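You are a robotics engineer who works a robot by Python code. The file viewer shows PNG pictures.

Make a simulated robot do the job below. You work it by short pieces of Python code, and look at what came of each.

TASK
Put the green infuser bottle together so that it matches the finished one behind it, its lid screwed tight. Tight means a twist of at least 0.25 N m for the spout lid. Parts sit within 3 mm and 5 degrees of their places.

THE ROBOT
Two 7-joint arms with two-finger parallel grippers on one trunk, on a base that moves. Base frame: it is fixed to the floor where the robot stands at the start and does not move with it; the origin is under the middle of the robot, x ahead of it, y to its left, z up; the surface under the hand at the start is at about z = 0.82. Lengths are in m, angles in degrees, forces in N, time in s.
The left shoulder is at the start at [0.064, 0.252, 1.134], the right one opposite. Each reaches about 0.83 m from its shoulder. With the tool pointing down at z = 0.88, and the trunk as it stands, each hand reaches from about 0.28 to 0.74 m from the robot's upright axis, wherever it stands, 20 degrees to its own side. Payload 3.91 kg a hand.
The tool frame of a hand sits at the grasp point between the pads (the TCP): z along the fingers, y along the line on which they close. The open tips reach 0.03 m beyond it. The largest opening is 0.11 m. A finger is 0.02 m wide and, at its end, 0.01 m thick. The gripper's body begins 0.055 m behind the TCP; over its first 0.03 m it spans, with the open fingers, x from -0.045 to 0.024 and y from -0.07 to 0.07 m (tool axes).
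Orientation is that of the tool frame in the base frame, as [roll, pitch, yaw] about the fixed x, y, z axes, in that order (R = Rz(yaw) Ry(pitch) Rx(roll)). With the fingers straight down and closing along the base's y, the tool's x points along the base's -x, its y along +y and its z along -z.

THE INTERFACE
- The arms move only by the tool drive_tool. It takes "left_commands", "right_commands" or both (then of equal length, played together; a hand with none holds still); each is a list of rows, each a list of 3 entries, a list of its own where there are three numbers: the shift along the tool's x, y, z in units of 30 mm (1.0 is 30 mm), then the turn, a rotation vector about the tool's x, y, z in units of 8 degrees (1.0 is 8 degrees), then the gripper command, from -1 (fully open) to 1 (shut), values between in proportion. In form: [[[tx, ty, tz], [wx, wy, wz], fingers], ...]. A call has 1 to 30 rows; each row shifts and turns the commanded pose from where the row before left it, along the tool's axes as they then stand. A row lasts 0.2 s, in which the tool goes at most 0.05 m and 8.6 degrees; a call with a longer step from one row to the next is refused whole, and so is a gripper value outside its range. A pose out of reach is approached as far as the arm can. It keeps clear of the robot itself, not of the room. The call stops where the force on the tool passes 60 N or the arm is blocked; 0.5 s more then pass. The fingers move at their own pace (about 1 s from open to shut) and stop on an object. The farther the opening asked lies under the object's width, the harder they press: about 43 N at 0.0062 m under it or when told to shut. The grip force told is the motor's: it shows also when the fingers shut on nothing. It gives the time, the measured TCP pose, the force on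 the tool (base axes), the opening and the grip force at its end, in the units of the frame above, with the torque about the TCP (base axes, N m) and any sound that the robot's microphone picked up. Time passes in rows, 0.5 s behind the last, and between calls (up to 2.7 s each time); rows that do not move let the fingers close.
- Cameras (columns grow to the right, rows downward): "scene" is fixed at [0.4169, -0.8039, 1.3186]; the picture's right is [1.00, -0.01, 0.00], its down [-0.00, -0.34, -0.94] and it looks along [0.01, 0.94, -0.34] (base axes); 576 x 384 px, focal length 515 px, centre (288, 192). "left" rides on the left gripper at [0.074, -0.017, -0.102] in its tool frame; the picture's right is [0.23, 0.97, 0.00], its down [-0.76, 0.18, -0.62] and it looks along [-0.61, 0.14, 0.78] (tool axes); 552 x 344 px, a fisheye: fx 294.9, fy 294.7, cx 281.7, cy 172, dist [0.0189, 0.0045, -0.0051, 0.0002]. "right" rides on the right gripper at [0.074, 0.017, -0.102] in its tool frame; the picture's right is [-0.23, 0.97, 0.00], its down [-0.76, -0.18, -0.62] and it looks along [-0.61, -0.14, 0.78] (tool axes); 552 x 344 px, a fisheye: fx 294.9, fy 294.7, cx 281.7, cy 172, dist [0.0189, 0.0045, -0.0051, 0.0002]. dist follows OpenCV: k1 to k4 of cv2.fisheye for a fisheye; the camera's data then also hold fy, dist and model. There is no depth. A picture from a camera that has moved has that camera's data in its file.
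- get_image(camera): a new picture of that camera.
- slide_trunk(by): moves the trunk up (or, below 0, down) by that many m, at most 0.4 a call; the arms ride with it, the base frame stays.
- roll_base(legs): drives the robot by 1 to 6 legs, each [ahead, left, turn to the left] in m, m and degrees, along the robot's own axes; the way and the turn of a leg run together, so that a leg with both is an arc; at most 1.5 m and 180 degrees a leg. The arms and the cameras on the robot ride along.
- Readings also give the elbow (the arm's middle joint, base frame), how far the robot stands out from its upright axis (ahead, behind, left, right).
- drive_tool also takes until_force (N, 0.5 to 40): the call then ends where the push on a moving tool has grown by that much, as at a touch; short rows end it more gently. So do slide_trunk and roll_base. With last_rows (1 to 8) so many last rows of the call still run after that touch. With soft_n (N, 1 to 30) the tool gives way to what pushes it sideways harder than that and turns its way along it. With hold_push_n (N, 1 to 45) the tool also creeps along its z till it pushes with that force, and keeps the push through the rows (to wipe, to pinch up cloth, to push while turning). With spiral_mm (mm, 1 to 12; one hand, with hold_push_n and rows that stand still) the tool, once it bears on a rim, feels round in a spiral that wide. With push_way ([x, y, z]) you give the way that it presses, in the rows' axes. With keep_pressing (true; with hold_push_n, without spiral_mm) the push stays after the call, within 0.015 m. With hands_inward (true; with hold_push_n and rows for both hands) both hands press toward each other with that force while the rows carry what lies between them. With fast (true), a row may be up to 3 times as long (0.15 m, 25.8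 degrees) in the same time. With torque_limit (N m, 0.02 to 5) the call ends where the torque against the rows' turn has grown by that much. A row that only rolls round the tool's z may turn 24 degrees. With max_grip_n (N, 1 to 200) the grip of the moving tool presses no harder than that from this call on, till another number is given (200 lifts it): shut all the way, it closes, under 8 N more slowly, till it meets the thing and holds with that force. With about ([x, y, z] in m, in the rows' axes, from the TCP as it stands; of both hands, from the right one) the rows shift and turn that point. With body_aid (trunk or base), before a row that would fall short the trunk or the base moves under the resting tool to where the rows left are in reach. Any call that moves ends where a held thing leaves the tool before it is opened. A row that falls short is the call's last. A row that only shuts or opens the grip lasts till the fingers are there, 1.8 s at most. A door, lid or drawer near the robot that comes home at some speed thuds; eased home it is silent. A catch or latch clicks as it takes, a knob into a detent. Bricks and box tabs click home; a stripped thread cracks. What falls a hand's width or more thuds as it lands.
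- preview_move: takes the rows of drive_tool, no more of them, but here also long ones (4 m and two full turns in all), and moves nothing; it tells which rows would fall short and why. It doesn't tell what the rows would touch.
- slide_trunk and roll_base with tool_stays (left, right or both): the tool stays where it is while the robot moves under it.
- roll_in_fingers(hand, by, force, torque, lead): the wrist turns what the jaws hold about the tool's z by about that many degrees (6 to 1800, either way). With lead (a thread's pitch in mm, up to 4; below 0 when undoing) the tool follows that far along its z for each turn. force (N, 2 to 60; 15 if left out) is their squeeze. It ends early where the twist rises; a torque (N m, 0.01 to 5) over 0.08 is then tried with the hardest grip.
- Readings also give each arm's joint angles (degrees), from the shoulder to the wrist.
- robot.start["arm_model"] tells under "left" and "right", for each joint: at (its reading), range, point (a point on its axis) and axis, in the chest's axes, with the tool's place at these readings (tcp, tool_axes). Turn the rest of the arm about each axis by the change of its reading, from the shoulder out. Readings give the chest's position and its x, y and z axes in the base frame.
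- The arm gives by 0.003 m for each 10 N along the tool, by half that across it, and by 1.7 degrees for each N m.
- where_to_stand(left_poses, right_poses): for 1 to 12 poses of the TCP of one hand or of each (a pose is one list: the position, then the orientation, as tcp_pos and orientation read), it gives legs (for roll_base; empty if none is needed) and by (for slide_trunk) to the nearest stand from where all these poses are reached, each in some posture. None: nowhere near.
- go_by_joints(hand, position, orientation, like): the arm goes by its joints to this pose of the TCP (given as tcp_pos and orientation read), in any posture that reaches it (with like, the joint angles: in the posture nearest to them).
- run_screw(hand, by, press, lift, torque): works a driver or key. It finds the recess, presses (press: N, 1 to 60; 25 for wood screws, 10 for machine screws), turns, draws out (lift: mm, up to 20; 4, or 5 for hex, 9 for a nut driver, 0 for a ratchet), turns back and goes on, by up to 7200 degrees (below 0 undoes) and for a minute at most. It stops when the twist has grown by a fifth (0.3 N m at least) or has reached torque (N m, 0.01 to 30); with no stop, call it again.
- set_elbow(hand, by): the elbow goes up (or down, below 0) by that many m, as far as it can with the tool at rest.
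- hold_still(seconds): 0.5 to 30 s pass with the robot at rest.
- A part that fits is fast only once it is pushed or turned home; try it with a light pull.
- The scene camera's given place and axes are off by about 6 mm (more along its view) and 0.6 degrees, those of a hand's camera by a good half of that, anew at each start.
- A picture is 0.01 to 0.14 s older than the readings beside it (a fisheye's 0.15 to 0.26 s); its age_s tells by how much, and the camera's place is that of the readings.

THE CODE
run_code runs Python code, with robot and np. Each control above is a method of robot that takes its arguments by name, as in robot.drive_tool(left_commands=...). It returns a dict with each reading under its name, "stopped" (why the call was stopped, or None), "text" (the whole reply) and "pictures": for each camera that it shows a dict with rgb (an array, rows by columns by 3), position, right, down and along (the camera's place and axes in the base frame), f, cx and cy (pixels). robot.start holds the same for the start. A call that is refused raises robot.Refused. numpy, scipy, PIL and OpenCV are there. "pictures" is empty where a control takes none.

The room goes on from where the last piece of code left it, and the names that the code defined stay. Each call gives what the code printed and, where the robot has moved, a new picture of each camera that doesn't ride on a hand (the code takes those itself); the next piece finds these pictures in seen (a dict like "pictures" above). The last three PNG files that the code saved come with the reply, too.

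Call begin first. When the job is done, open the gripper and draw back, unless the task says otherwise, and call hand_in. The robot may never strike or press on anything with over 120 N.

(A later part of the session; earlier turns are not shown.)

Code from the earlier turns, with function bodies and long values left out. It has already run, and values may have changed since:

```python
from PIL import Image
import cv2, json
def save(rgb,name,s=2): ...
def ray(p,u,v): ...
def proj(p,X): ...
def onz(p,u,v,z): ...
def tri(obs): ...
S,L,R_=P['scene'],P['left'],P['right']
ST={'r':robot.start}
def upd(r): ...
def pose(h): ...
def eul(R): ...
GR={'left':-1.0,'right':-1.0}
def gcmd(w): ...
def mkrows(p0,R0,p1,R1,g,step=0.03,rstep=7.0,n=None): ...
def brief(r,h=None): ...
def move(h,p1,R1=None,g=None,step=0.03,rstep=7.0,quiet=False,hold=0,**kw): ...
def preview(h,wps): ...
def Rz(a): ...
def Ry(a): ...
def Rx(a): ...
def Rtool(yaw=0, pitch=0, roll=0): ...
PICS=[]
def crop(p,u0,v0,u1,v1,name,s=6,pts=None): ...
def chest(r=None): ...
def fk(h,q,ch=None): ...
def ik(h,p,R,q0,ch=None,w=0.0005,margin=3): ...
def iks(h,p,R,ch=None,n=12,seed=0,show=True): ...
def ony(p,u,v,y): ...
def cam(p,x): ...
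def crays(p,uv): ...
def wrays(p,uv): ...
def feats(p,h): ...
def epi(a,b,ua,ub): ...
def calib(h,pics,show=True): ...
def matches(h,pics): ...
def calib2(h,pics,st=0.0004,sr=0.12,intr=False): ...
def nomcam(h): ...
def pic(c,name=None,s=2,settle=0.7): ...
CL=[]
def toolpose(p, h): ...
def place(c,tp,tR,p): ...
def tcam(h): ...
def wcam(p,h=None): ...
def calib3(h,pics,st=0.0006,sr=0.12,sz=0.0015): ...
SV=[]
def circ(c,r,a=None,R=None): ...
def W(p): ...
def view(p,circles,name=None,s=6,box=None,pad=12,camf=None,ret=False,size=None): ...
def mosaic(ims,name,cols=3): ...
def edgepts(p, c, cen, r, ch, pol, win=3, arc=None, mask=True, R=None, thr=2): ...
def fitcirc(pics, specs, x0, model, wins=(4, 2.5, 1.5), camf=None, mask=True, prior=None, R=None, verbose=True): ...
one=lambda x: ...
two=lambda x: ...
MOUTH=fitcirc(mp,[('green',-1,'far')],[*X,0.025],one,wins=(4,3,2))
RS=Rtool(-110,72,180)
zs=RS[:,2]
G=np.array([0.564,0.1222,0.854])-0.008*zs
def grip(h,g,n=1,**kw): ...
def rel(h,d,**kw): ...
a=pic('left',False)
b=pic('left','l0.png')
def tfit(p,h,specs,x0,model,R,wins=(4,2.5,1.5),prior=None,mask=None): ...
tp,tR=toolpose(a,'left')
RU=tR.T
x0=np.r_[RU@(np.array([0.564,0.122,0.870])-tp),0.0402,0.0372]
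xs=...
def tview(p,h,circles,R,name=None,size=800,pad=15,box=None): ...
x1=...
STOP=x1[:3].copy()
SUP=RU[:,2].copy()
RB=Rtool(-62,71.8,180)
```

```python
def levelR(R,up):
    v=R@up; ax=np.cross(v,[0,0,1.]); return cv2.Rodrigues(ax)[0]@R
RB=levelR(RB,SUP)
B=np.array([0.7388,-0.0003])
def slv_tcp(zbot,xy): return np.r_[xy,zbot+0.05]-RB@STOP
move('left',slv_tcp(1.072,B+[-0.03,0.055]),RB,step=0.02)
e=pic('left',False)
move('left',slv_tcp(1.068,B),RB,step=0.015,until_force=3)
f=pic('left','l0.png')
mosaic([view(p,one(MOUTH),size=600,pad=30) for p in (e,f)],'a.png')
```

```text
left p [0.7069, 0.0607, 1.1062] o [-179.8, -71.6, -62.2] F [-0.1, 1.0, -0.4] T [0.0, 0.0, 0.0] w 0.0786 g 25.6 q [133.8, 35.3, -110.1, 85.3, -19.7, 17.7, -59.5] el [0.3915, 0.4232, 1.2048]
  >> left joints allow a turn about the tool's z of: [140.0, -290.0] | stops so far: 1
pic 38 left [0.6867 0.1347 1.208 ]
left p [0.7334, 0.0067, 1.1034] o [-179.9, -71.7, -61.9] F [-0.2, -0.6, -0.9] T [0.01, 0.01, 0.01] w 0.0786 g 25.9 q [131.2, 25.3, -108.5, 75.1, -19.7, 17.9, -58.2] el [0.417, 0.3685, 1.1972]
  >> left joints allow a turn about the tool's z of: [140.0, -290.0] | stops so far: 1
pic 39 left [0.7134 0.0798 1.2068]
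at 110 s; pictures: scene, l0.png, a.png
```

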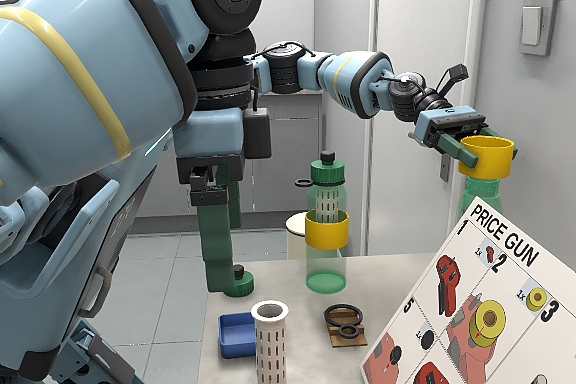

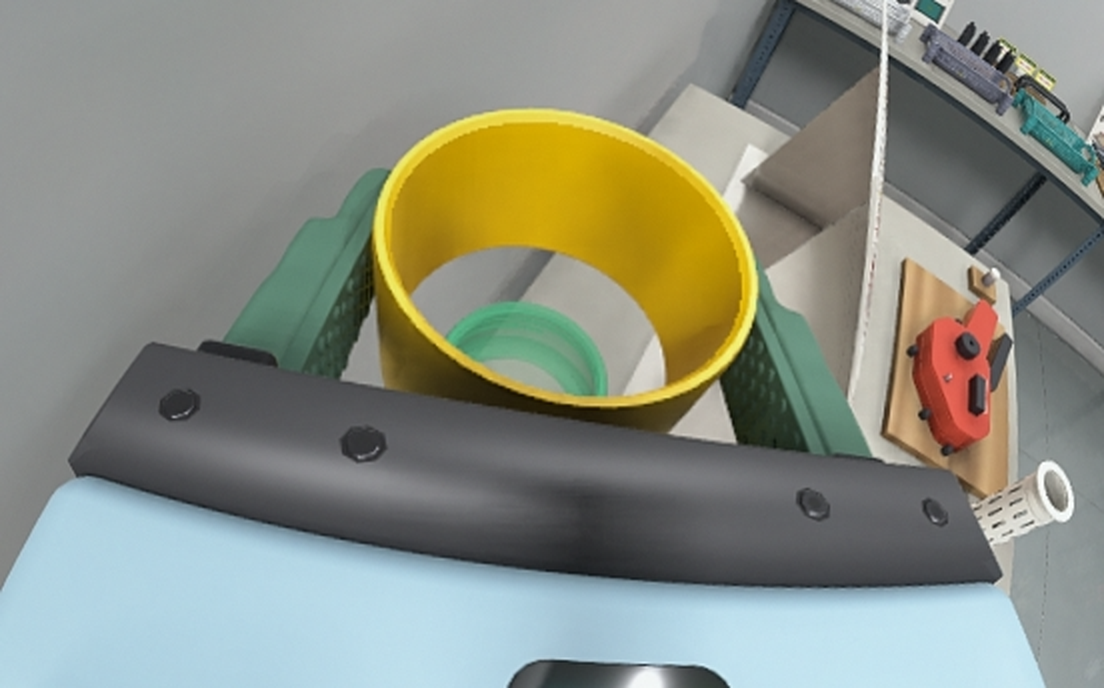

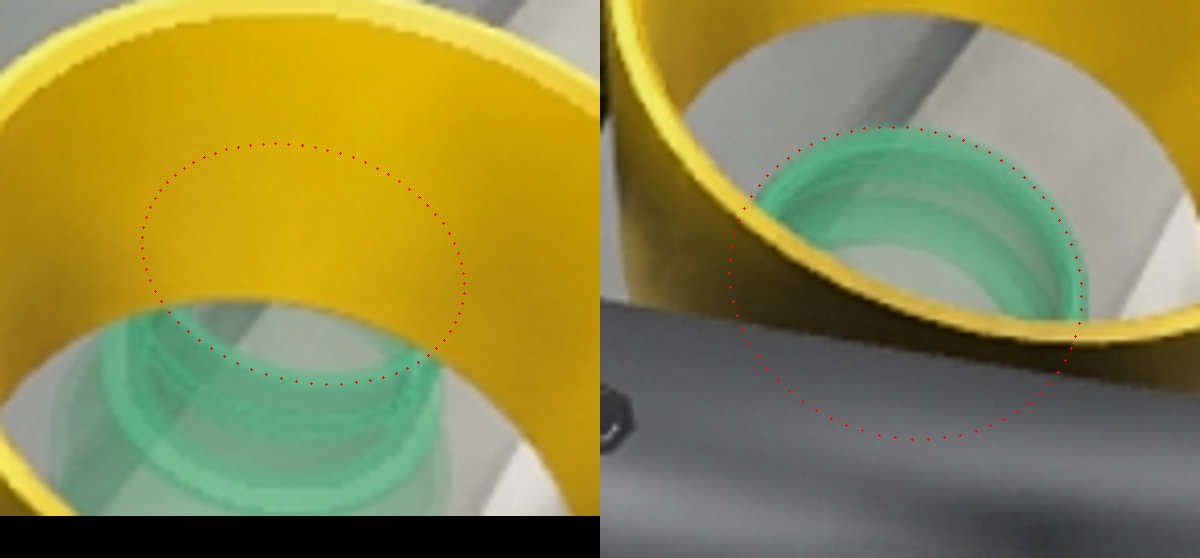

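```python
move('left',slv_tcp(1.025,B),RB,step=0.01,until_force=3)
f=pic('left','l0.png')
tp,tR=toolpose(f,'left')
x0=np.r_[tR.T@(MOUTH[:3]-tp),0.0248]
RUn=tR.T
xm=tfit(f,'left',[('green',-1,lambda a,az:np.cos(a-az)<0.2)],x0,one,RUn,prior=[1,1,1,0.0001])
print('mouth world',tp+tR@xm[:3],'sleeve top',tp+tR@STOP,'diff',tR@(xm[:3]-STOP))
tview(f,'left',one(xm),RUn,'a.png',800,pad=30);
```

```text
left p [0.7348, 0.0084, 1.0594] o [178.9, -71.7, -61.2] F [-0.5, 0.6, 0.1] T [0.03, -0.03, -0.01] w 0.0786 g 25.7 q [124.8, 25.6, -105.7, 74.6, -21.2, 16.9, -62.1] el [0.4197, 0.3703, 1.1675]
  >> left joints allow a turn about the tool's z of: [140.0, -290.0] | stops so far: 1
pic 40 left [0.7161 0.081  1.1621]
[-0.0013  0.0002  0.0107  0.0248] n 44 med px 0.15
mouth world [ 0.7391 -0.0006  1.055 ] sleeve top [0.7386 0.0009 1.0748] diff [ 0.0005 -0.0015 -0.0198]
at 113 s; pictures: scene, l0.png, a.png
```

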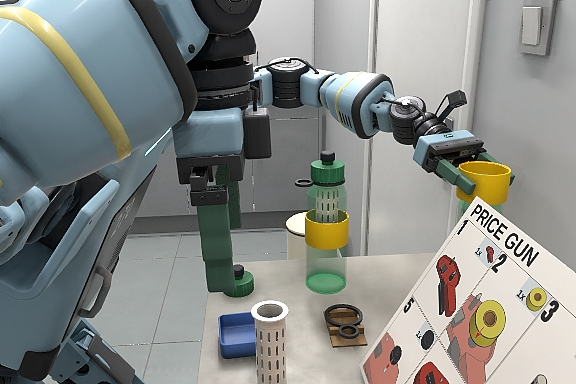

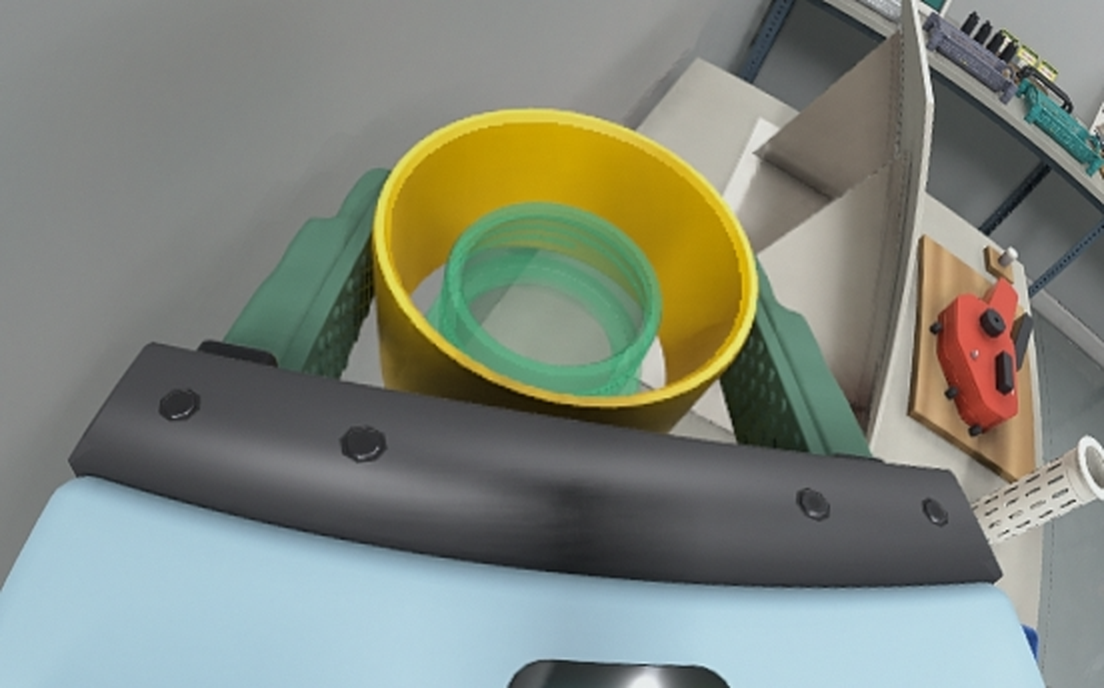

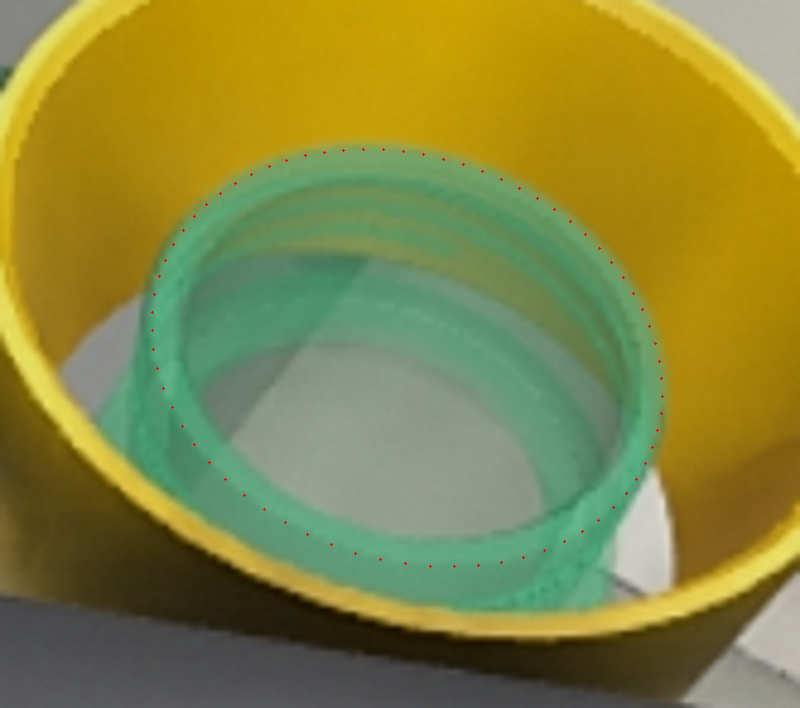

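```python
p0,R0=pose('left')
RB=levelR(R0,SUP)
r=move('left',p0+[0.0002,-0.0008,-0.003],RB,quiet=True)
r=rel('left',[0,0,-0.04],step=0.005,until_force=4)
f=pic('left','l0.png')
tp,tR=toolpose(f,'left'); print('sleeve top',tp+tR@STOP,'axis',tR@SUP)
```

```text
left p [0.7355, 0.0067, 1.0161] o [178.7, -71.7, -61.1] F [-1.2, 1.0, -0.8] T [-0.05, -0.05, -0.02] w 0.0786 g 26.5 q [118.4, 25.1, -103.5, 73.0, -20.2, 16.0, -68.2] el [0.4245, 0.3665, 1.1364]
  >> left joints allow a turn about the tool's z of: [130.0, -300.0] | stops so far: 1
pic 41 left [0.7168 0.0806 1.1182]
sleeve top [ 0.7393 -0.0002  1.0311] axis [0.0043 0.0005 1.    ]
at 116 s; pictures: scene, l0.png
```

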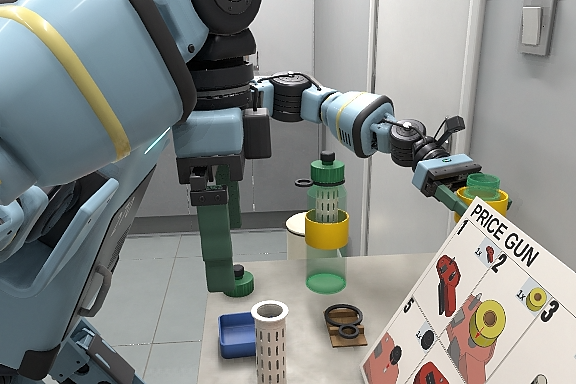

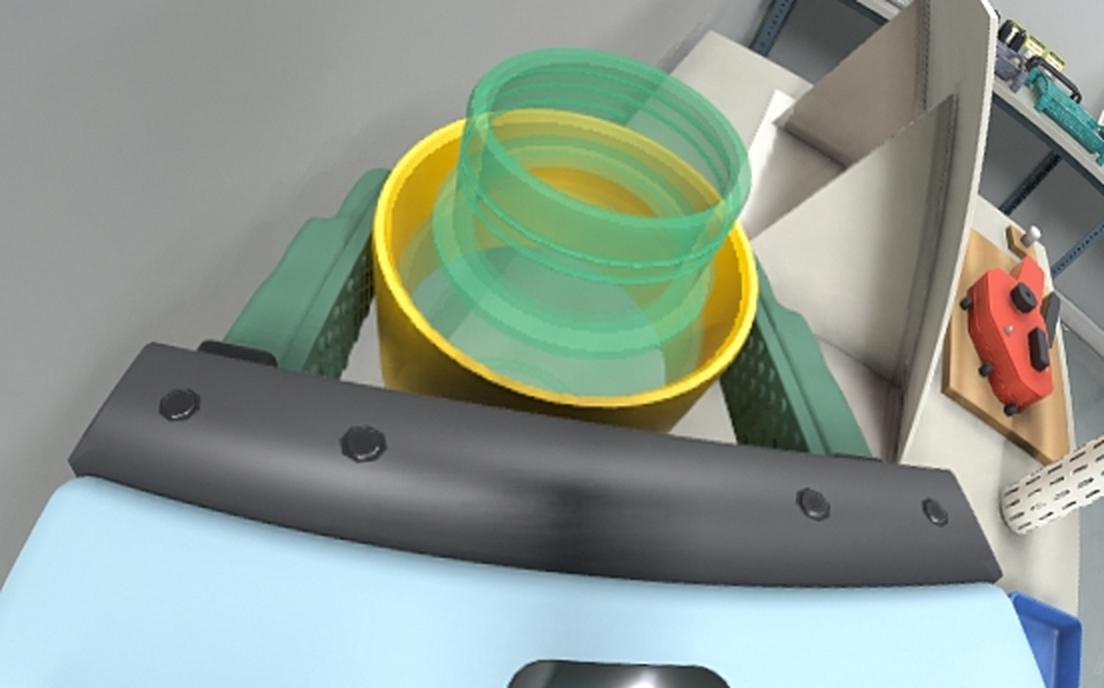

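```python
M2=fitcirc([f,PICS[40],PICS[39]],[('green',-1,lambda a,az:np.cos(a-az)<-0.5),('green',1,lambda a,az:np.cos(a-az)>0.2)],[0.739,-0.0003,1.0565,0.0248,0.0215],two,wins=(4,2))
r=rel('left',[0,0,-0.045],step=0.005,until_force=5)
if not r['stopped']: r=rel('left',[0,0,-0.028],step=0.002,until_force=5)
f=pic('left','l0.png')
tp,tR=toolpose(f,'left'); print('sleeve top',tp+tR@STOP,'axis',tR@SUP); brief(ST['r'],'left')
```

```text
[ 0.7389 -0.0005  1.0577  0.0246  0.0224] n 112 med px 0.23
left p [0.7359, 0.0072, 0.972] o [178.8, -71.7, -61.2] F [0.3, -0.5, -0.4] T [0.01, 0.0, -0.01] w 0.0786 g 25.6 q [111.6, 24.6, -99.9, 70.9, -21.9, 15.9, -72.6] el [0.4237, 0.3645, 1.1002]
  >> left joints allow a turn about the tool's z of: [130.0, -310.0] | stops so far: 1
left p [0.7348, 0.0066, 0.9497] o [179.7, -71.9, -61.6] F [0.5, 0.1, 0.2] T [0.02, 0.0, -0.01] w 0.0786 g 25.6 q [108.1, 24.1, -97.8, 69.4, -22.9, 16.1, -75.0] el [0.4235, 0.3592, 1.0863]
STOPPED: stopped in row 14 (left hand): the force on the tool changed by as much as was asked; the commanded pose now lies on the row's line, as far along as the tool got
  >> left joints allow a turn about the tool's z of: [120.0, -310.0] | heard: snap | stops so far: 1 | stopped in row 14 (left hand): the force on the tool changed by as much as was asked; the commanded pose now lies on the row's line, as far along as the tool got
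pic 42 left [0.716  0.0799 1.0515]
sleeve top [ 0.7388 -0.0006  0.9647] axis [-0.0012  0.0012  1.    ]
left p [0.7348, 0.0066, 0.9497] o [179.7, -71.9, -61.6] F [0.6, 0.2, 0.8] T [0.04, 0.02, 0.0] w 0.0786 g 25.8 q [108.1, 24.1, -97.8, 69.4, -22.9, 16.0, -75.0] el [0.4235, 0.3592, 1.0863]
  >> stops so far: 1
at 123 s; pictures: scene, l0.png
```

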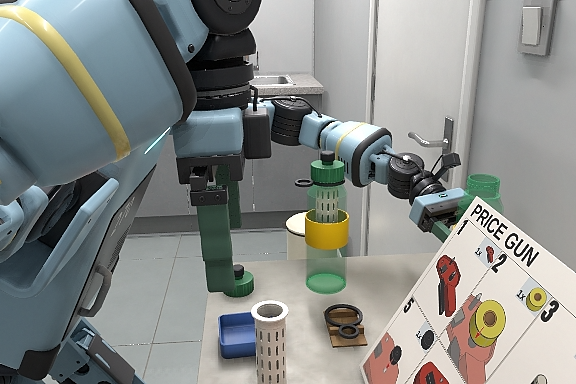

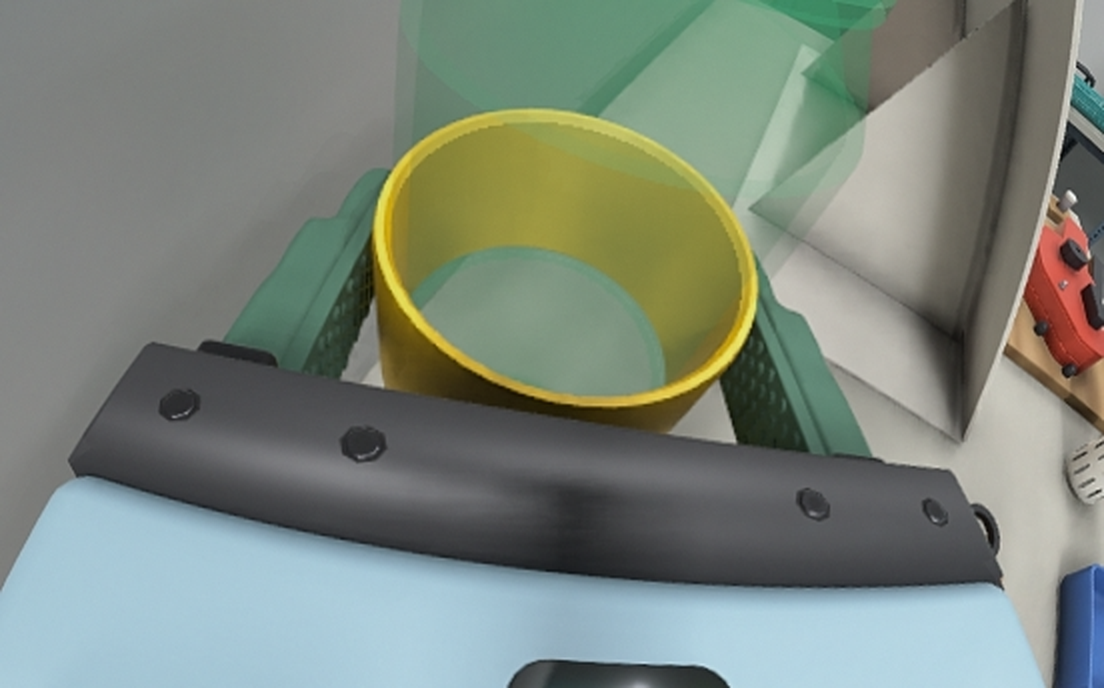

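```python
r=rel('left',[0,0,-0.004],step=0.001,until_force=10)
print('sleeve top',pose('left')[0]+pose('left')[1]@STOP)
grip('left',gcmd(0.1),3)
RH=Rtool(-66,74,180); zh=RH[:,2]
GH=np.array([0.7388,-0.0005,0.876])-0.008*zh
p0,R0=pose('left')
move('left',[GH[0],GH[1],p0[2]],RH,quiet=True)
move('left',GH,RH,step=0.01,until_force=4)
f=pic('left','l0.png')
```

```text
left p [0.7347, 0.0067, 0.9497] o [179.6, -71.9, -61.8] F [-0.9, 1.0, 8.6] T [0.16, 0.06, 0.0] w 0.0786 g 26.2 q [107.9, 24.0, -97.6, 69.2, -22.9, 16.1, -75.1] el [0.421, 0.3585, 1.0815]
  >> left joints allow a turn about the tool's z of: [120.0, -310.0] | stops so far: 1
sleeve top [ 0.7385 -0.0005  0.9649]
left p [0.7358, 0.0073, 0.9498] o [179.7, -71.8, -61.7] F [0.0, -0.5, -0.7] T [-0.03, -0.02, 0.05] w 0.0998 g 0.0 q [108.0, 24.0, -97.6, 69.1, -23.0, 16.2, -75.0] el [0.421, 0.3585, 1.0815]
  >> left joints allow a turn about the tool's z of: [120.0, -310.0] | stops so far: 1
left p [0.7365, 0.0064, 0.8784] o [-179.5, -74.1, -66.6] F [-0.8, 0.4, 0.1] T [-0.01, 0.01, 0.01] w 0.0998 g 0.1 q [94.3, 19.4, -85.3, 56.5, -24.0, 26.8, -89.9] el [0.4139, 0.3339, 1.0147]
  >> left joints allow a turn about the tool's z of: [100.0, -310.0] | stops so far: 1
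pic 43 left [0.7196 0.0842 0.9763]
at 130 s; pictures: scene, l0.png
```

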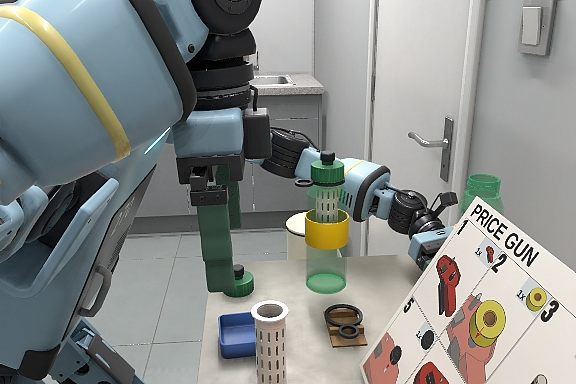

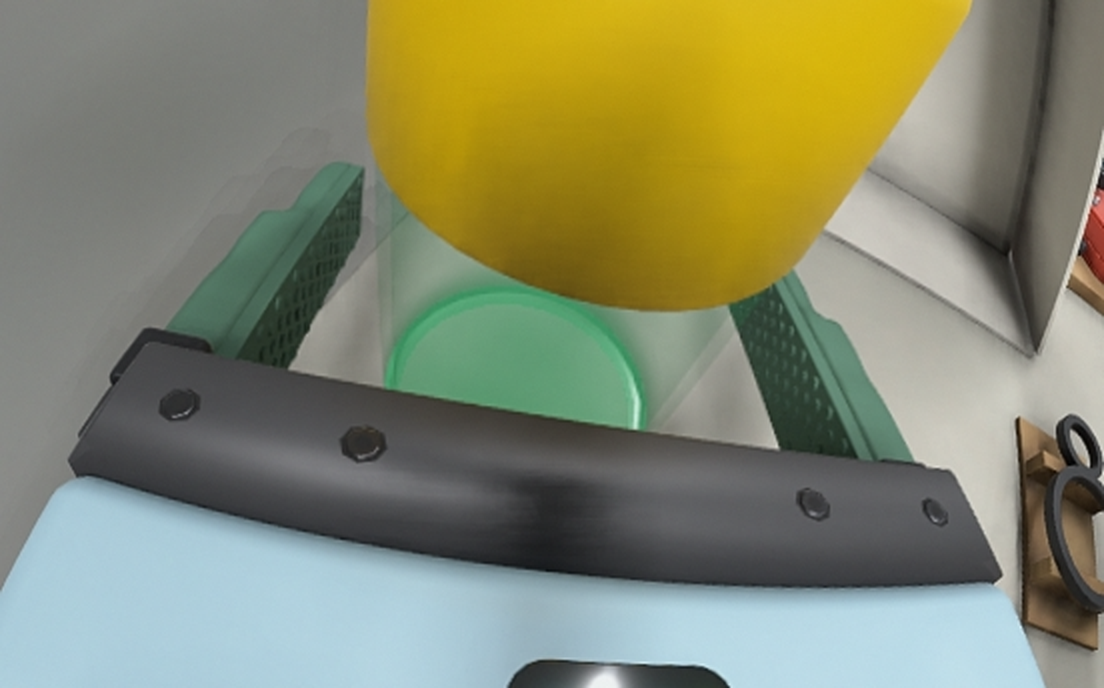

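```python
grip('left',1,3,max_grip_n=40)
g0=pic('left',False)
tp,tR=toolpose(g0,'left'); BUP=tR.T@np.array([0,0,1.]); BBASE=tR.T@(np.array([0.7388,-0.0005,0.819])-tp); print(BBASE,BUP)
rel('left',[0,0,0.012],step=0.004)
g1=pic('left',False)
A=np.array([0.655,-0.025])
RH2=levelR(Rz(-20)@tR,BUP)
move('left',np.r_[A,0.831]-RH2@BBASE,RH2,step=0.008,rstep=2)
g2=pic('left','l0.png')
r=rel('left',[0,0,-0.02],step=0.002,until_force=4)
g3=pic('left',False)
tp,tR=toolpose(g3,'left'); print('base',tp+tR@BBASE,'axis',tR@BUP)
for q in (g0,g1,g2,g3):
    R_u=np.linalg.qr(np.c_[BUP,[0,1,0],[0,0,1]])[0][:,[1,2,0]]; R_u*=np.sign(R_u[:,2]@BUP)
    tfit(q,'left',[('yellow',-1,lambda a,az:np.cos(a-az)>0.1)],np.r_[BBASE+BUP*0.0955,0.0398],one,R_u,prior=[1,1,1,0.00002])
```

```text
left p [0.7365, 0.0066, 0.8784] o [-179.6, -74.1, -66.5] F [-0.7, 0.2, -0.2] T [0.0, -0.02, 0.01] w 0.0761 g 43.0 q [94.3, 19.4, -85.3, 56.6, -24.0, 26.8, -89.8] el [0.4067, 0.3368, 1.0132]
  >> left joints allow a turn about the tool's z of: [100.0, -310.0] | stops so far: 1
pic 44 left [0.7197 0.0842 0.9764]
[-0.0543  0.0006  0.0234] [ 0.9612 -0.0019 -0.2757]
left p [0.7341, 0.0066, 0.8903] o [-179.5, -74.1, -66.6] F [0.4, -0.3, -1.9] T [0.02, -0.01, 0.01] w 0.0761 g 42.6 q [95.8, 20.5, -86.4, 58.9, -24.4, 25.7, -87.8] el [0.4124, 0.3405, 1.023]
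  >> left joints allow a turn about the tool's z of: [100.0, -310.0] | stops so far: 1
pic 45 left [0.7192 0.084  0.9878]
left p [0.6545, -0.0182, 0.8911] o [-179.4, -73.8, -86.7] F [0.4, -0.1, -2.3] T [-0.03, -0.03, -0.01] w 0.0761 g 42.7 q [96.2, 22.7, -88.4, 66.0, -24.5, 39.8, -91.8] el [0.4113, 0.3539, 1.0268]
  >> left joints allow a turn about the tool's z of: [90.0, -300.0] | stops so far: 1
pic 46 left [0.6645 0.0596 0.9899]
left p [0.6552, -0.0178, 0.8767] o [-179.5, -74.1, -86.5] F [0.7, -0.8, -0.5] T [0.0, 0.05, -0.04] w 0.0761 g 42.7 q [94.4, 21.7, -87.4, 63.7, -24.5, 41.0, -93.7] el [0.409, 0.3452, 1.0139]
STOPPED: stopped in row 10 (left hand): the force on the tool changed by as much as was asked; the commanded pose now lies on the row's line, as far along as the tool got
  >> left joints allow a turn about the tool's z of: [90.0, -300.0] | stops so far: 1 | stopped in row 10 (left hand): the force on the tool changed by as much as was asked; the commanded pose now lies on the row's line, as far along as the tool got
pic 47 left [0.6667 0.0616 0.9765]
base [ 0.6553 -0.0251  0.8183] axis [-0.0002  0.0013  1.    ]
[ 0.0394 -0.0002 -0.0026  0.0398] n 40 med px 0.16
[ 0.0394 -0.0002 -0.0026  0.0398] n 39 med px 0.14
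[ 0.0392 -0.0001 -0.0023  0.0398] n 39 med px 0.1
[ 0.0396 -0.0002 -0.0028  0.0398] n 39 med px 0.2
at 140 s; pictures: scene, l0.png
```

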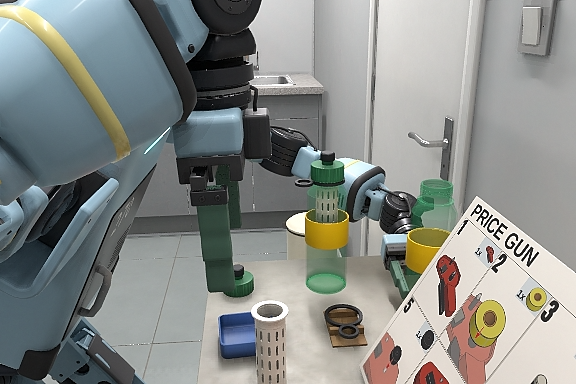

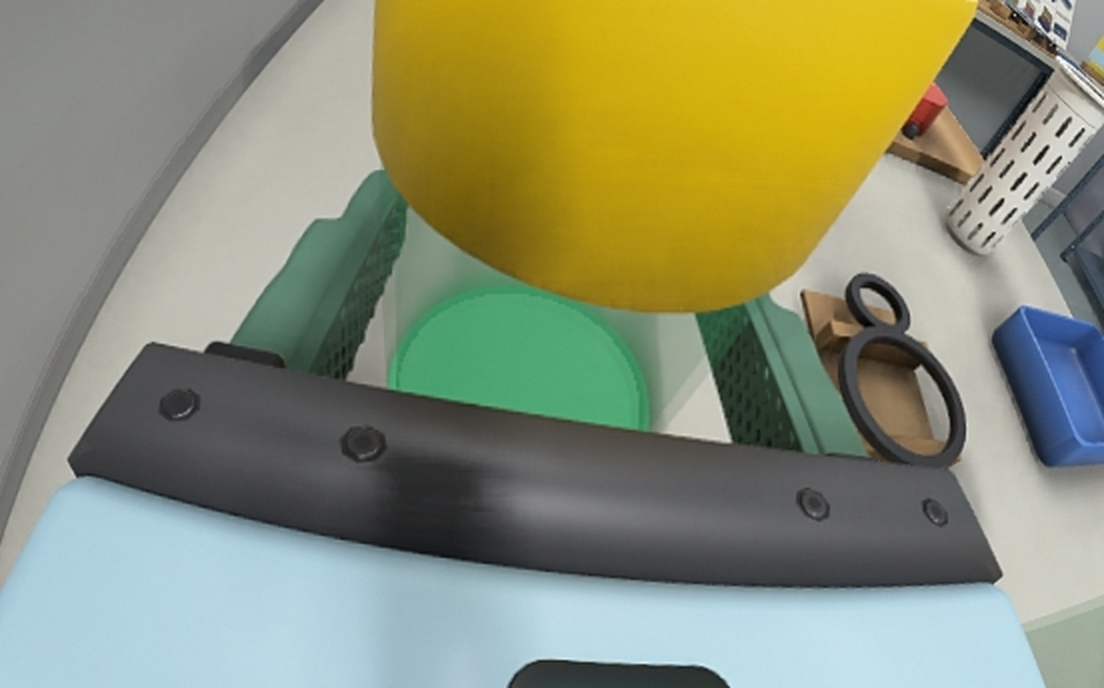

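```python
rp=[g3,PICS[31],PICS[32],PICS[36],PICS[30]]
RING=fitcirc(CL[1:8]+rp,[('R',1,'far'),('R',-1,'near')],[0.5085,-0.0595,0.838,0.032,0.0255],two)
LOOP=fitcirc(CL[1:8]+rp,[('R',1,'far'),('R',-1,'near')],[0.5118,-0.1052,0.838,0.0164,0.011],two)
mosaic([view(p,two(RING)+two(LOOP)+[(RING[:3]-[0,0,0.004],RING[3])],size=600,pad=15) for p in (g3,PICS[32])],'a.png')
X,_=tri([(W(SV[0]),320,91),(W(L),183,63),(W(CL[3]),344,205)])
MLP=fitcirc([SV[0],L,CL[3],CL[5],CL[6]],[('gray',1,'far'),('gray',-1,'near')],[*X,0.0164,0.011],two)
ang_model=np.degrees(np.arctan2(MLP[1]-0.073,MLP[0]-0.4888)); ang_ring=np.degrees(np.arctan2(LOOP[1]-RING[1],LOOP[0]-RING[0])); print(ang_model,ang_ring)
RG=Rtool(ang_ring+180,14,180)
preview('right',[([0.42,-0.27,1.14],Rtool(-50,0)),([0.50,-0.12,1.14],RG),([0.5085,-0.066,0.862],RG)])
```

```text
[ 0.508  -0.0596  0.8409  0.0317  0.0257] n 788 med px 0.27
[ 0.5118 -0.1051  0.841   0.0163  0.0112] n 938 med px 0.21
[0.4469 0.0569 1.0351 0.0174 0.0106] n 277 med px 0.3
-159.0111451250375 -85.1451679569464
every row is in reach
at 140 s; pictures: scene, a.png
```

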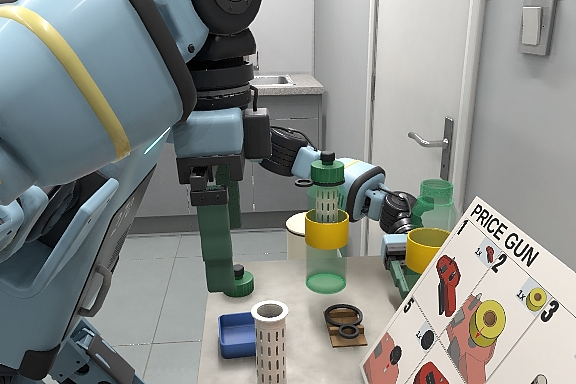

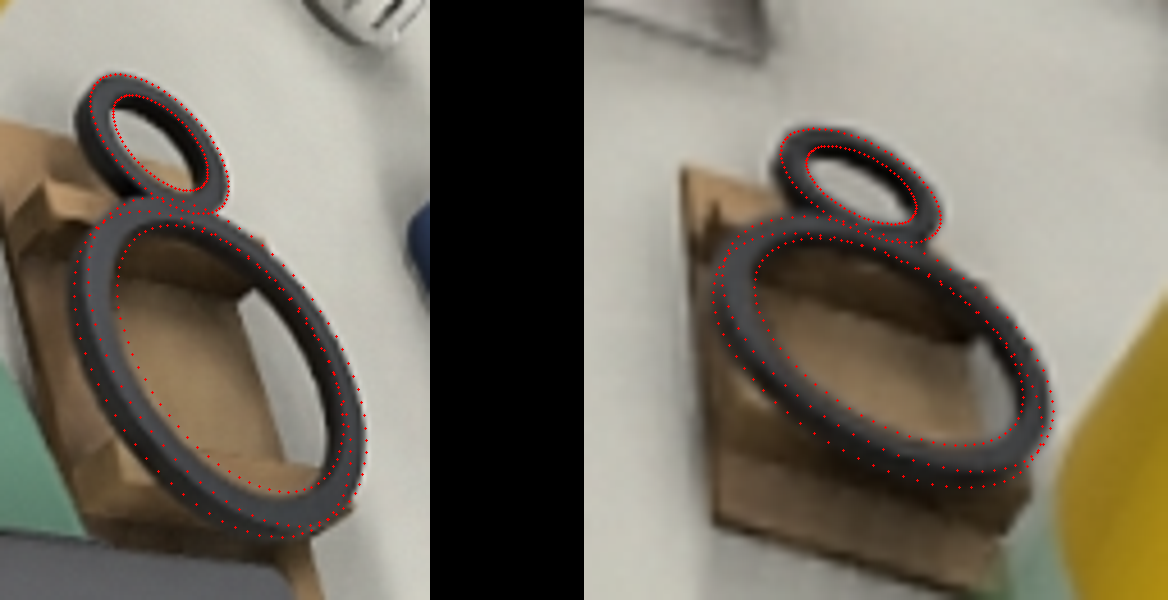

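```python
move('right',[0.42,-0.27,1.14],Rtool(-50,0),quiet=True)
move('right',[0.505,-0.09,1.10],RG,g=gcmd(0.082))
zg=RG[:,2]; GRg=np.array([RING[0],RING[1],0.8335])-0.029*zg
move('right',GRg+[0,-0.01,0.10],RG,step=0.02)
a=pic('right','r0.png')
R2=fitcirc([a],[('R',1,'far'),('R',-1,'near')],RING,two,prior=[1,1,0.0003,0.0003,0.0003])
view(a,two(R2)+two(LOOP),'a.png',size=700);
```

```text
right p [0.5057, -0.0886, 1.1018] o [179.8, -14.0, 95.1] F [-0.4, -0.3, -0.6] T [0.02, 0.04, 0.0] w 0.0822 g 0.0 q [145.0, 33.5, -98.9, 104.2, -59.8, 78.5, -26.6] el [0.3731, -0.4122, 1.2666]
  >> right joints allow a turn about the tool's z of: [210.0, -150.0] | stops so far: 1
right p [0.5089, -0.0757, 0.9588] o [179.9, -13.9, 95.1] F [-0.1, 0.5, 0.2] T [0.0, 0.01, 0.01] w 0.0822 g 0.0 q [132.0, 31.6, -107.6, 108.7, -75.0, 64.2, -22.9] el [0.401, -0.4002, 1.2053]
  >> right joints allow a turn about the tool's z of: [220.0, -150.0] | stops so far: 1
pic 48 right [ 0.52   -0.0281  1.0754]
[ 0.5073 -0.0598  0.8408  0.0315  0.0253] n 62 med px 0.13
at 147 s; pictures: scene, r0.png, a.png
```

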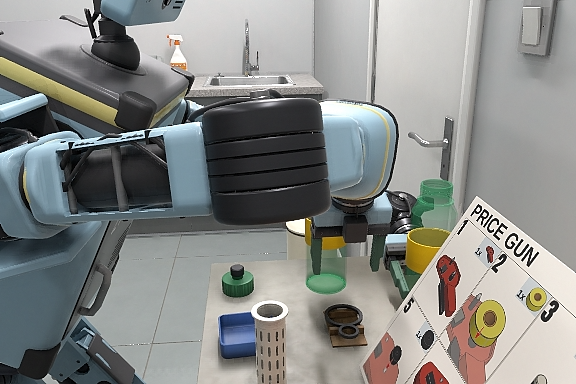

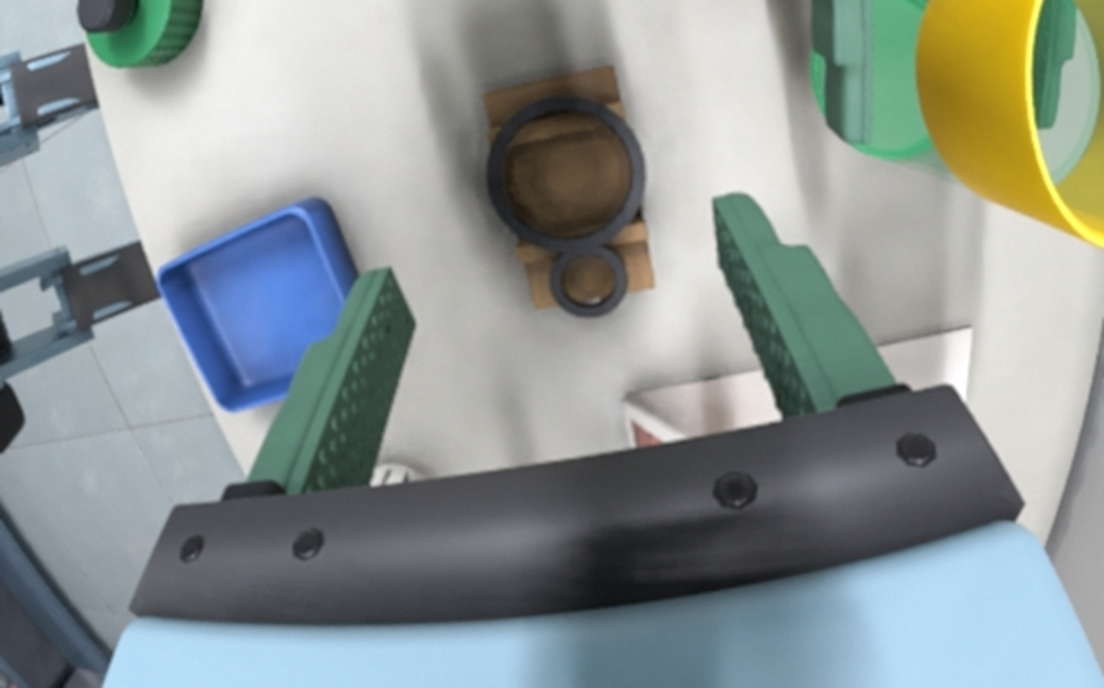

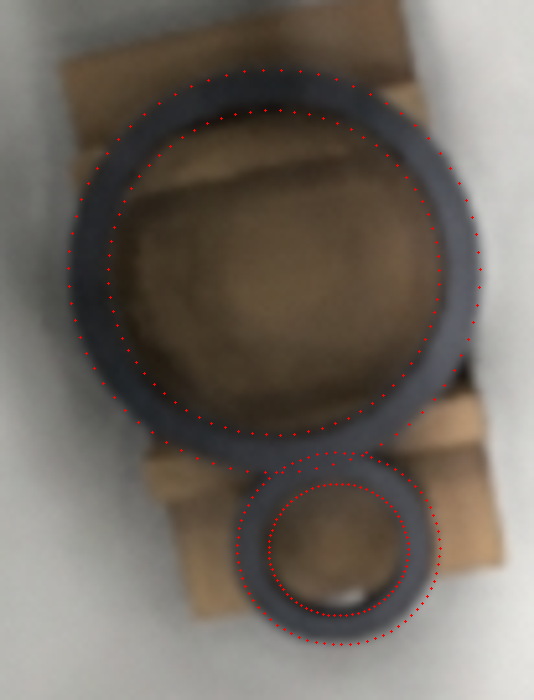

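```python
GRg=np.array([0.5077,-0.0597,0.8335])-0.029*zg
move('right',GRg+[0,0,0.03],RG,step=0.015,until_force=4,quiet=True)
a=pic('right',False)
R2=fitcirc([a],[('R',1,'far'),('R',-1,'near')],RING,two,prior=[1,1,0.0003,0.0003,0.0003])
if np.linalg.norm(R2[:2]-RING[:2])<0.003:
    r=move('right',GRg,RG,step=0.005,until_force=3)
a=pic('right','r0.png')
R2=fitcirc([a],[('R',1,'far'),('R',-1,'near')],RING,two,prior=[1,1,0.0003,0.0003,0.0003])
tp,tR=toolpose(a,'right'); print('ring in tool',tR.T@(R2[:3]-tp))
b=pic('left',False); crop(b,380,100,552,260,'a.png',5)
```

```text
pic 49 right [ 0.5198 -0.0203  1.0072]
[ 0.5076 -0.0603  0.8408  0.0314  0.0255] n 65 med px 0.18
right p [0.5077, -0.0657, 0.8622] o [-179.6, -14.0, 94.8] F [-0.7, -0.2, 0.5] T [-0.02, 0.04, 0.01] w 0.0822 g 0.1 q [122.0, 28.0, -113.2, 105.5, -85.2, 55.8, -20.7] el [0.4191, -0.3836, 1.1547]
  >> right joints allow a turn about the tool's z of: [210.0, -150.0] | stops so far: 1
pic 50 right [ 0.5207 -0.0182  0.979 ]
[ 0.508  -0.0596  0.8409  0.0316  0.0255] n 65 med px 0.2
ring in tool [0.0013 0.0013 0.0224]
pic 51 left [0.6666 0.0616 0.9765]
at 154 s; pictures: scene, r0.png, a.png
```

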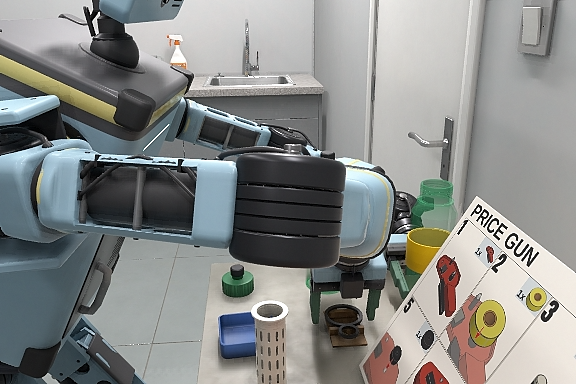

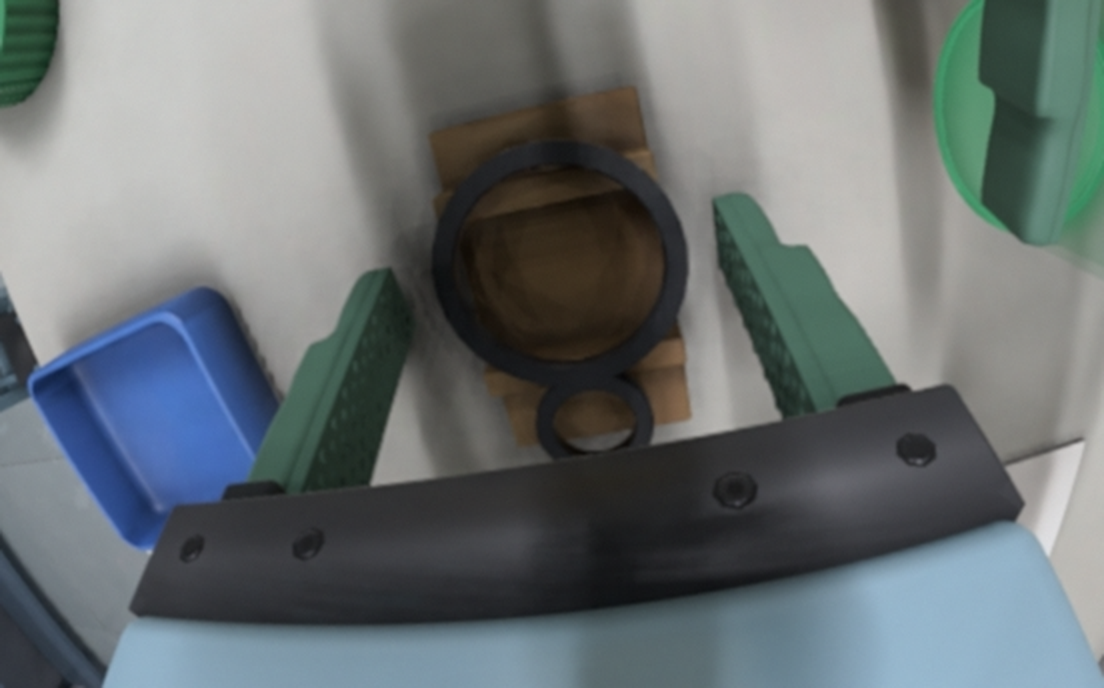

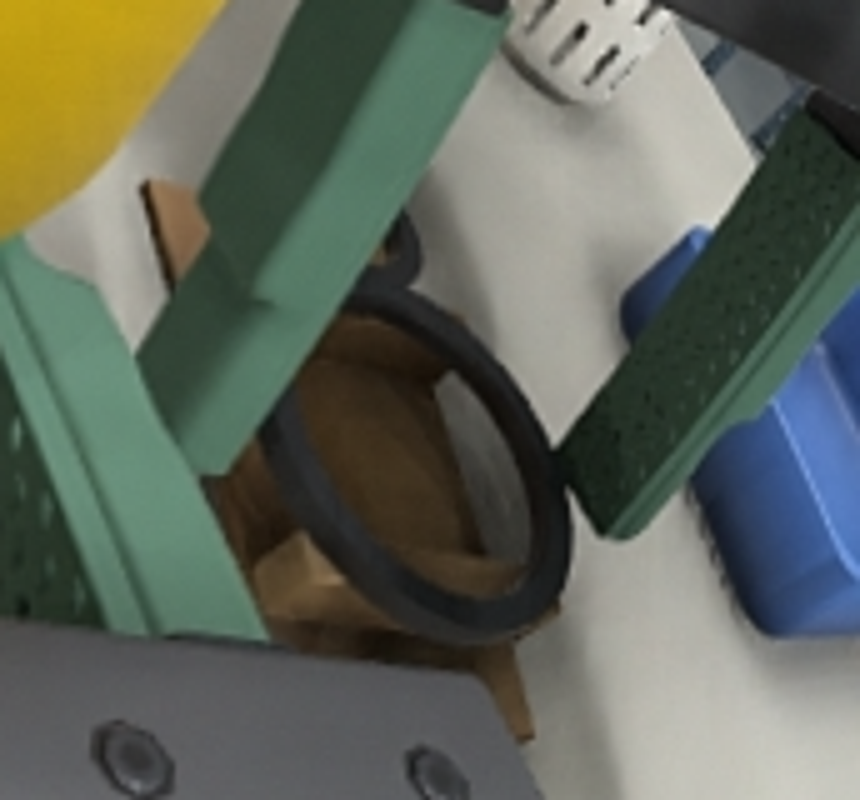

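```python
rel('right',pose('right')[1]@np.array([0,0.001,0.0005]),quiet=True)
grip('right',1,4,max_grip_n=25)
a=pic('right',False)
rel('right',[0,0,0.04],step=0.008)
b=pic('right','r0.png')
tp,tR=toolpose(a,'right'); RUr=tR.T; RUP=RUr[:,2].copy()
def ringmodel(x): return [(x[:3],x[3]),(x[:3],x[4]),(x[:3]-0.004*RUP,x[3]),(x[:3]-0.004*RUP,x[4])]
notloop=lambda a:np.cos(a-np.radians(ang_ring))<0.85
rspec=[('R',1,lambda a,az:(np.cos(a-az)<-0.1)&notloop(a)),('R',-1,'near'),('R',1,'near'),('R',-1,'far')]
for q in (a,b):
    xr=tfit(q,'right',rspec,[0.001,0,0.022,0.0317,0.0256],ringmodel,RUr,prior=[1,1,1,0.0001,0.0003])
tview(b,'right',ringmodel(xr),RUr,'a.png',800);
c=pic('left',False); crop(c,380,40,552,240,'b.png',4)
```

```text
right p [0.5087, -0.0662, 0.8627] o [-180.0, -14.0, 94.8] F [-0.3, -0.4, -0.6] T [0.02, -0.02, -0.01] w 0.0631 g 25.4 q [122.0, 28.0, -113.2, 105.5, -85.5, 55.6, -20.7] el [0.4167, -0.3818, 1.158]
  >> right joints allow a turn about the tool's z of: [210.0, -150.0] | stops so far: 1
pic 52 right [ 0.5213 -0.0191  0.9784]
right p [0.5095, -0.0664, 0.9029] o [-180.0, -14.0, 94.8] F [0.2, 0.2, -0.6] T [0.02, -0.01, 0.0] w 0.0631 g 25.1 q [125.4, 29.2, -110.2, 107.0, -81.6, 59.6, -21.1] el [0.4138, -0.3906, 1.1778]
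  >> right joints allow a turn about the tool's z of: [210.0, -150.0] | stops so far: 1
pic 53 right [ 0.5212 -0.0179  1.0192]
[ 0.0013 -0.0002  0.0216  0.0317  0.0257] n 114 med px 0.25
[ 0.0009 -0.0003  0.0223  0.0317  0.026 ] n 139 med px 0.21
pic 54 left [0.6666 0.0616 0.9765]
at 159 s; pictures: scene, r0.png, a.png, b.png
```

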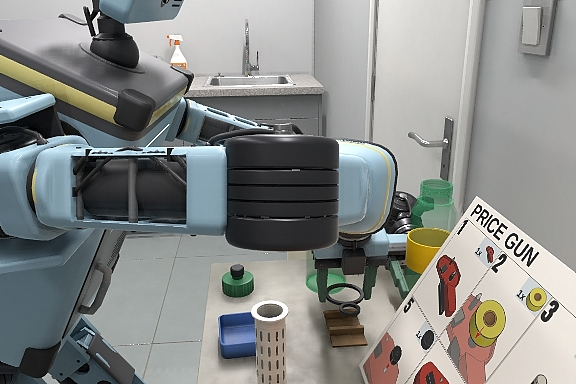

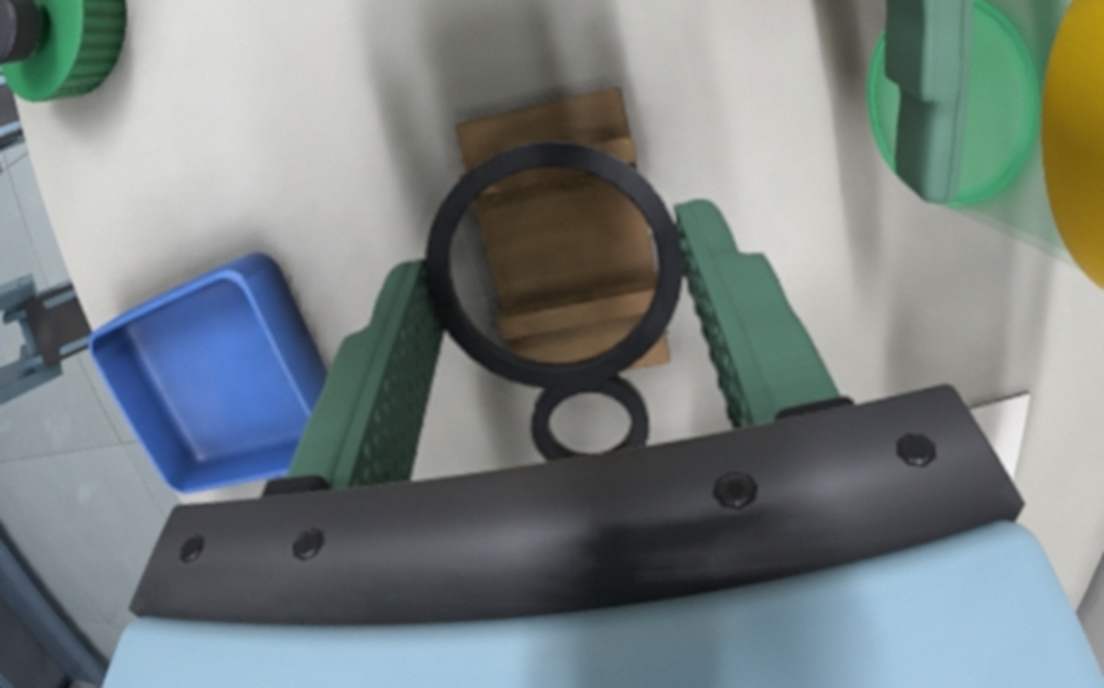

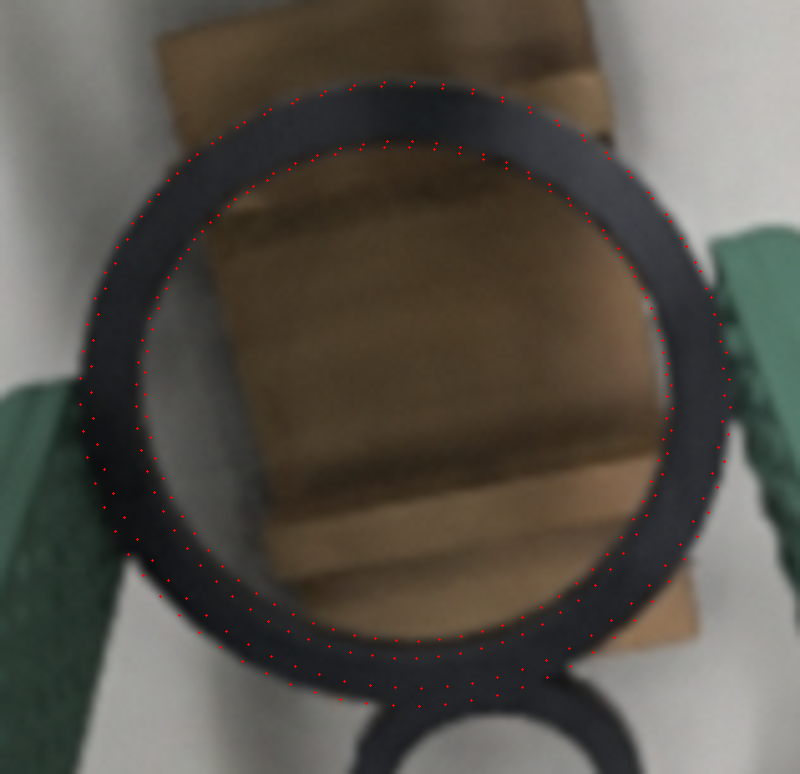

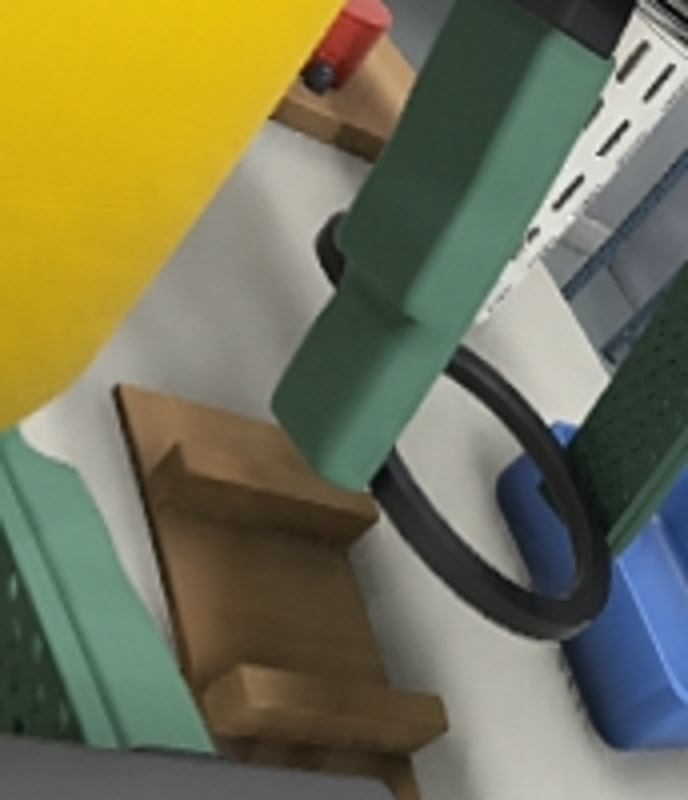

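```python
RTOP=np.array([0.001,-0.0002,0.022])
RP=levelR(Rz(ang_model-ang_ring)@tR,RUP)
def ring_tcp(ztop,xy): return np.r_[xy,ztop]-RP@RTOP
preview('right',[([0.51,-0.075,1.14],RG),(ring_tcp(1.11,A),RP),(ring_tcp(1.035,A),RP)])
move('right',[0.51,-0.075,1.14],RG,step=0.025,quiet=True)
move('right',ring_tcp(1.115,A+[-0.03,-0.01]),RP,step=0.015,rstep=6)
a=pic('right','r0.png')
move('right',ring_tcp(1.075,A),RP,step=0.012,until_force=3)
b=pic('right','r1.png')
mo=np.r_[A,1.0575,0.0246,0.0215]
mosaic([view(p,two(mo),size=600,pad=25) for p in (a,b)],'a.png')
```

```text
every row is in reach
right p [0.6198, -0.0406, 1.1367] o [179.9, -14.0, 20.9] F [0.9, -1.1, 0.4] T [-0.03, 0.04, 0.01] w 0.0631 g 25.7 q [151.0, 13.6, -110.6, 77.7, -63.5, 76.1, 37.4] el [0.3912, -0.3059, 1.3185]
  >> right joints allow a turn about the tool's z of: [150.0, -210.0] | stops so far: 1
pic 55 right [ 0.6684 -0.0408  1.252 ]
right p [0.6475, -0.0274, 1.0943] o [179.9, -14.0, 21.2] F [-0.3, -0.1, -1.3] T [-0.01, 0.04, -0.05] w 0.0631 g 25.4 q [146.3, 9.4, -113.2, 71.7, -64.5, 72.6, 34.9] el [0.4048, -0.2791, 1.294]
  >> right joints allow a turn about the tool's z of: [150.0, -210.0] | stops so far: 1
pic 56 right [ 0.6967 -0.0264  1.2111]
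at 169 s; pictures: scene, r0.png, r1.png, a.png
```

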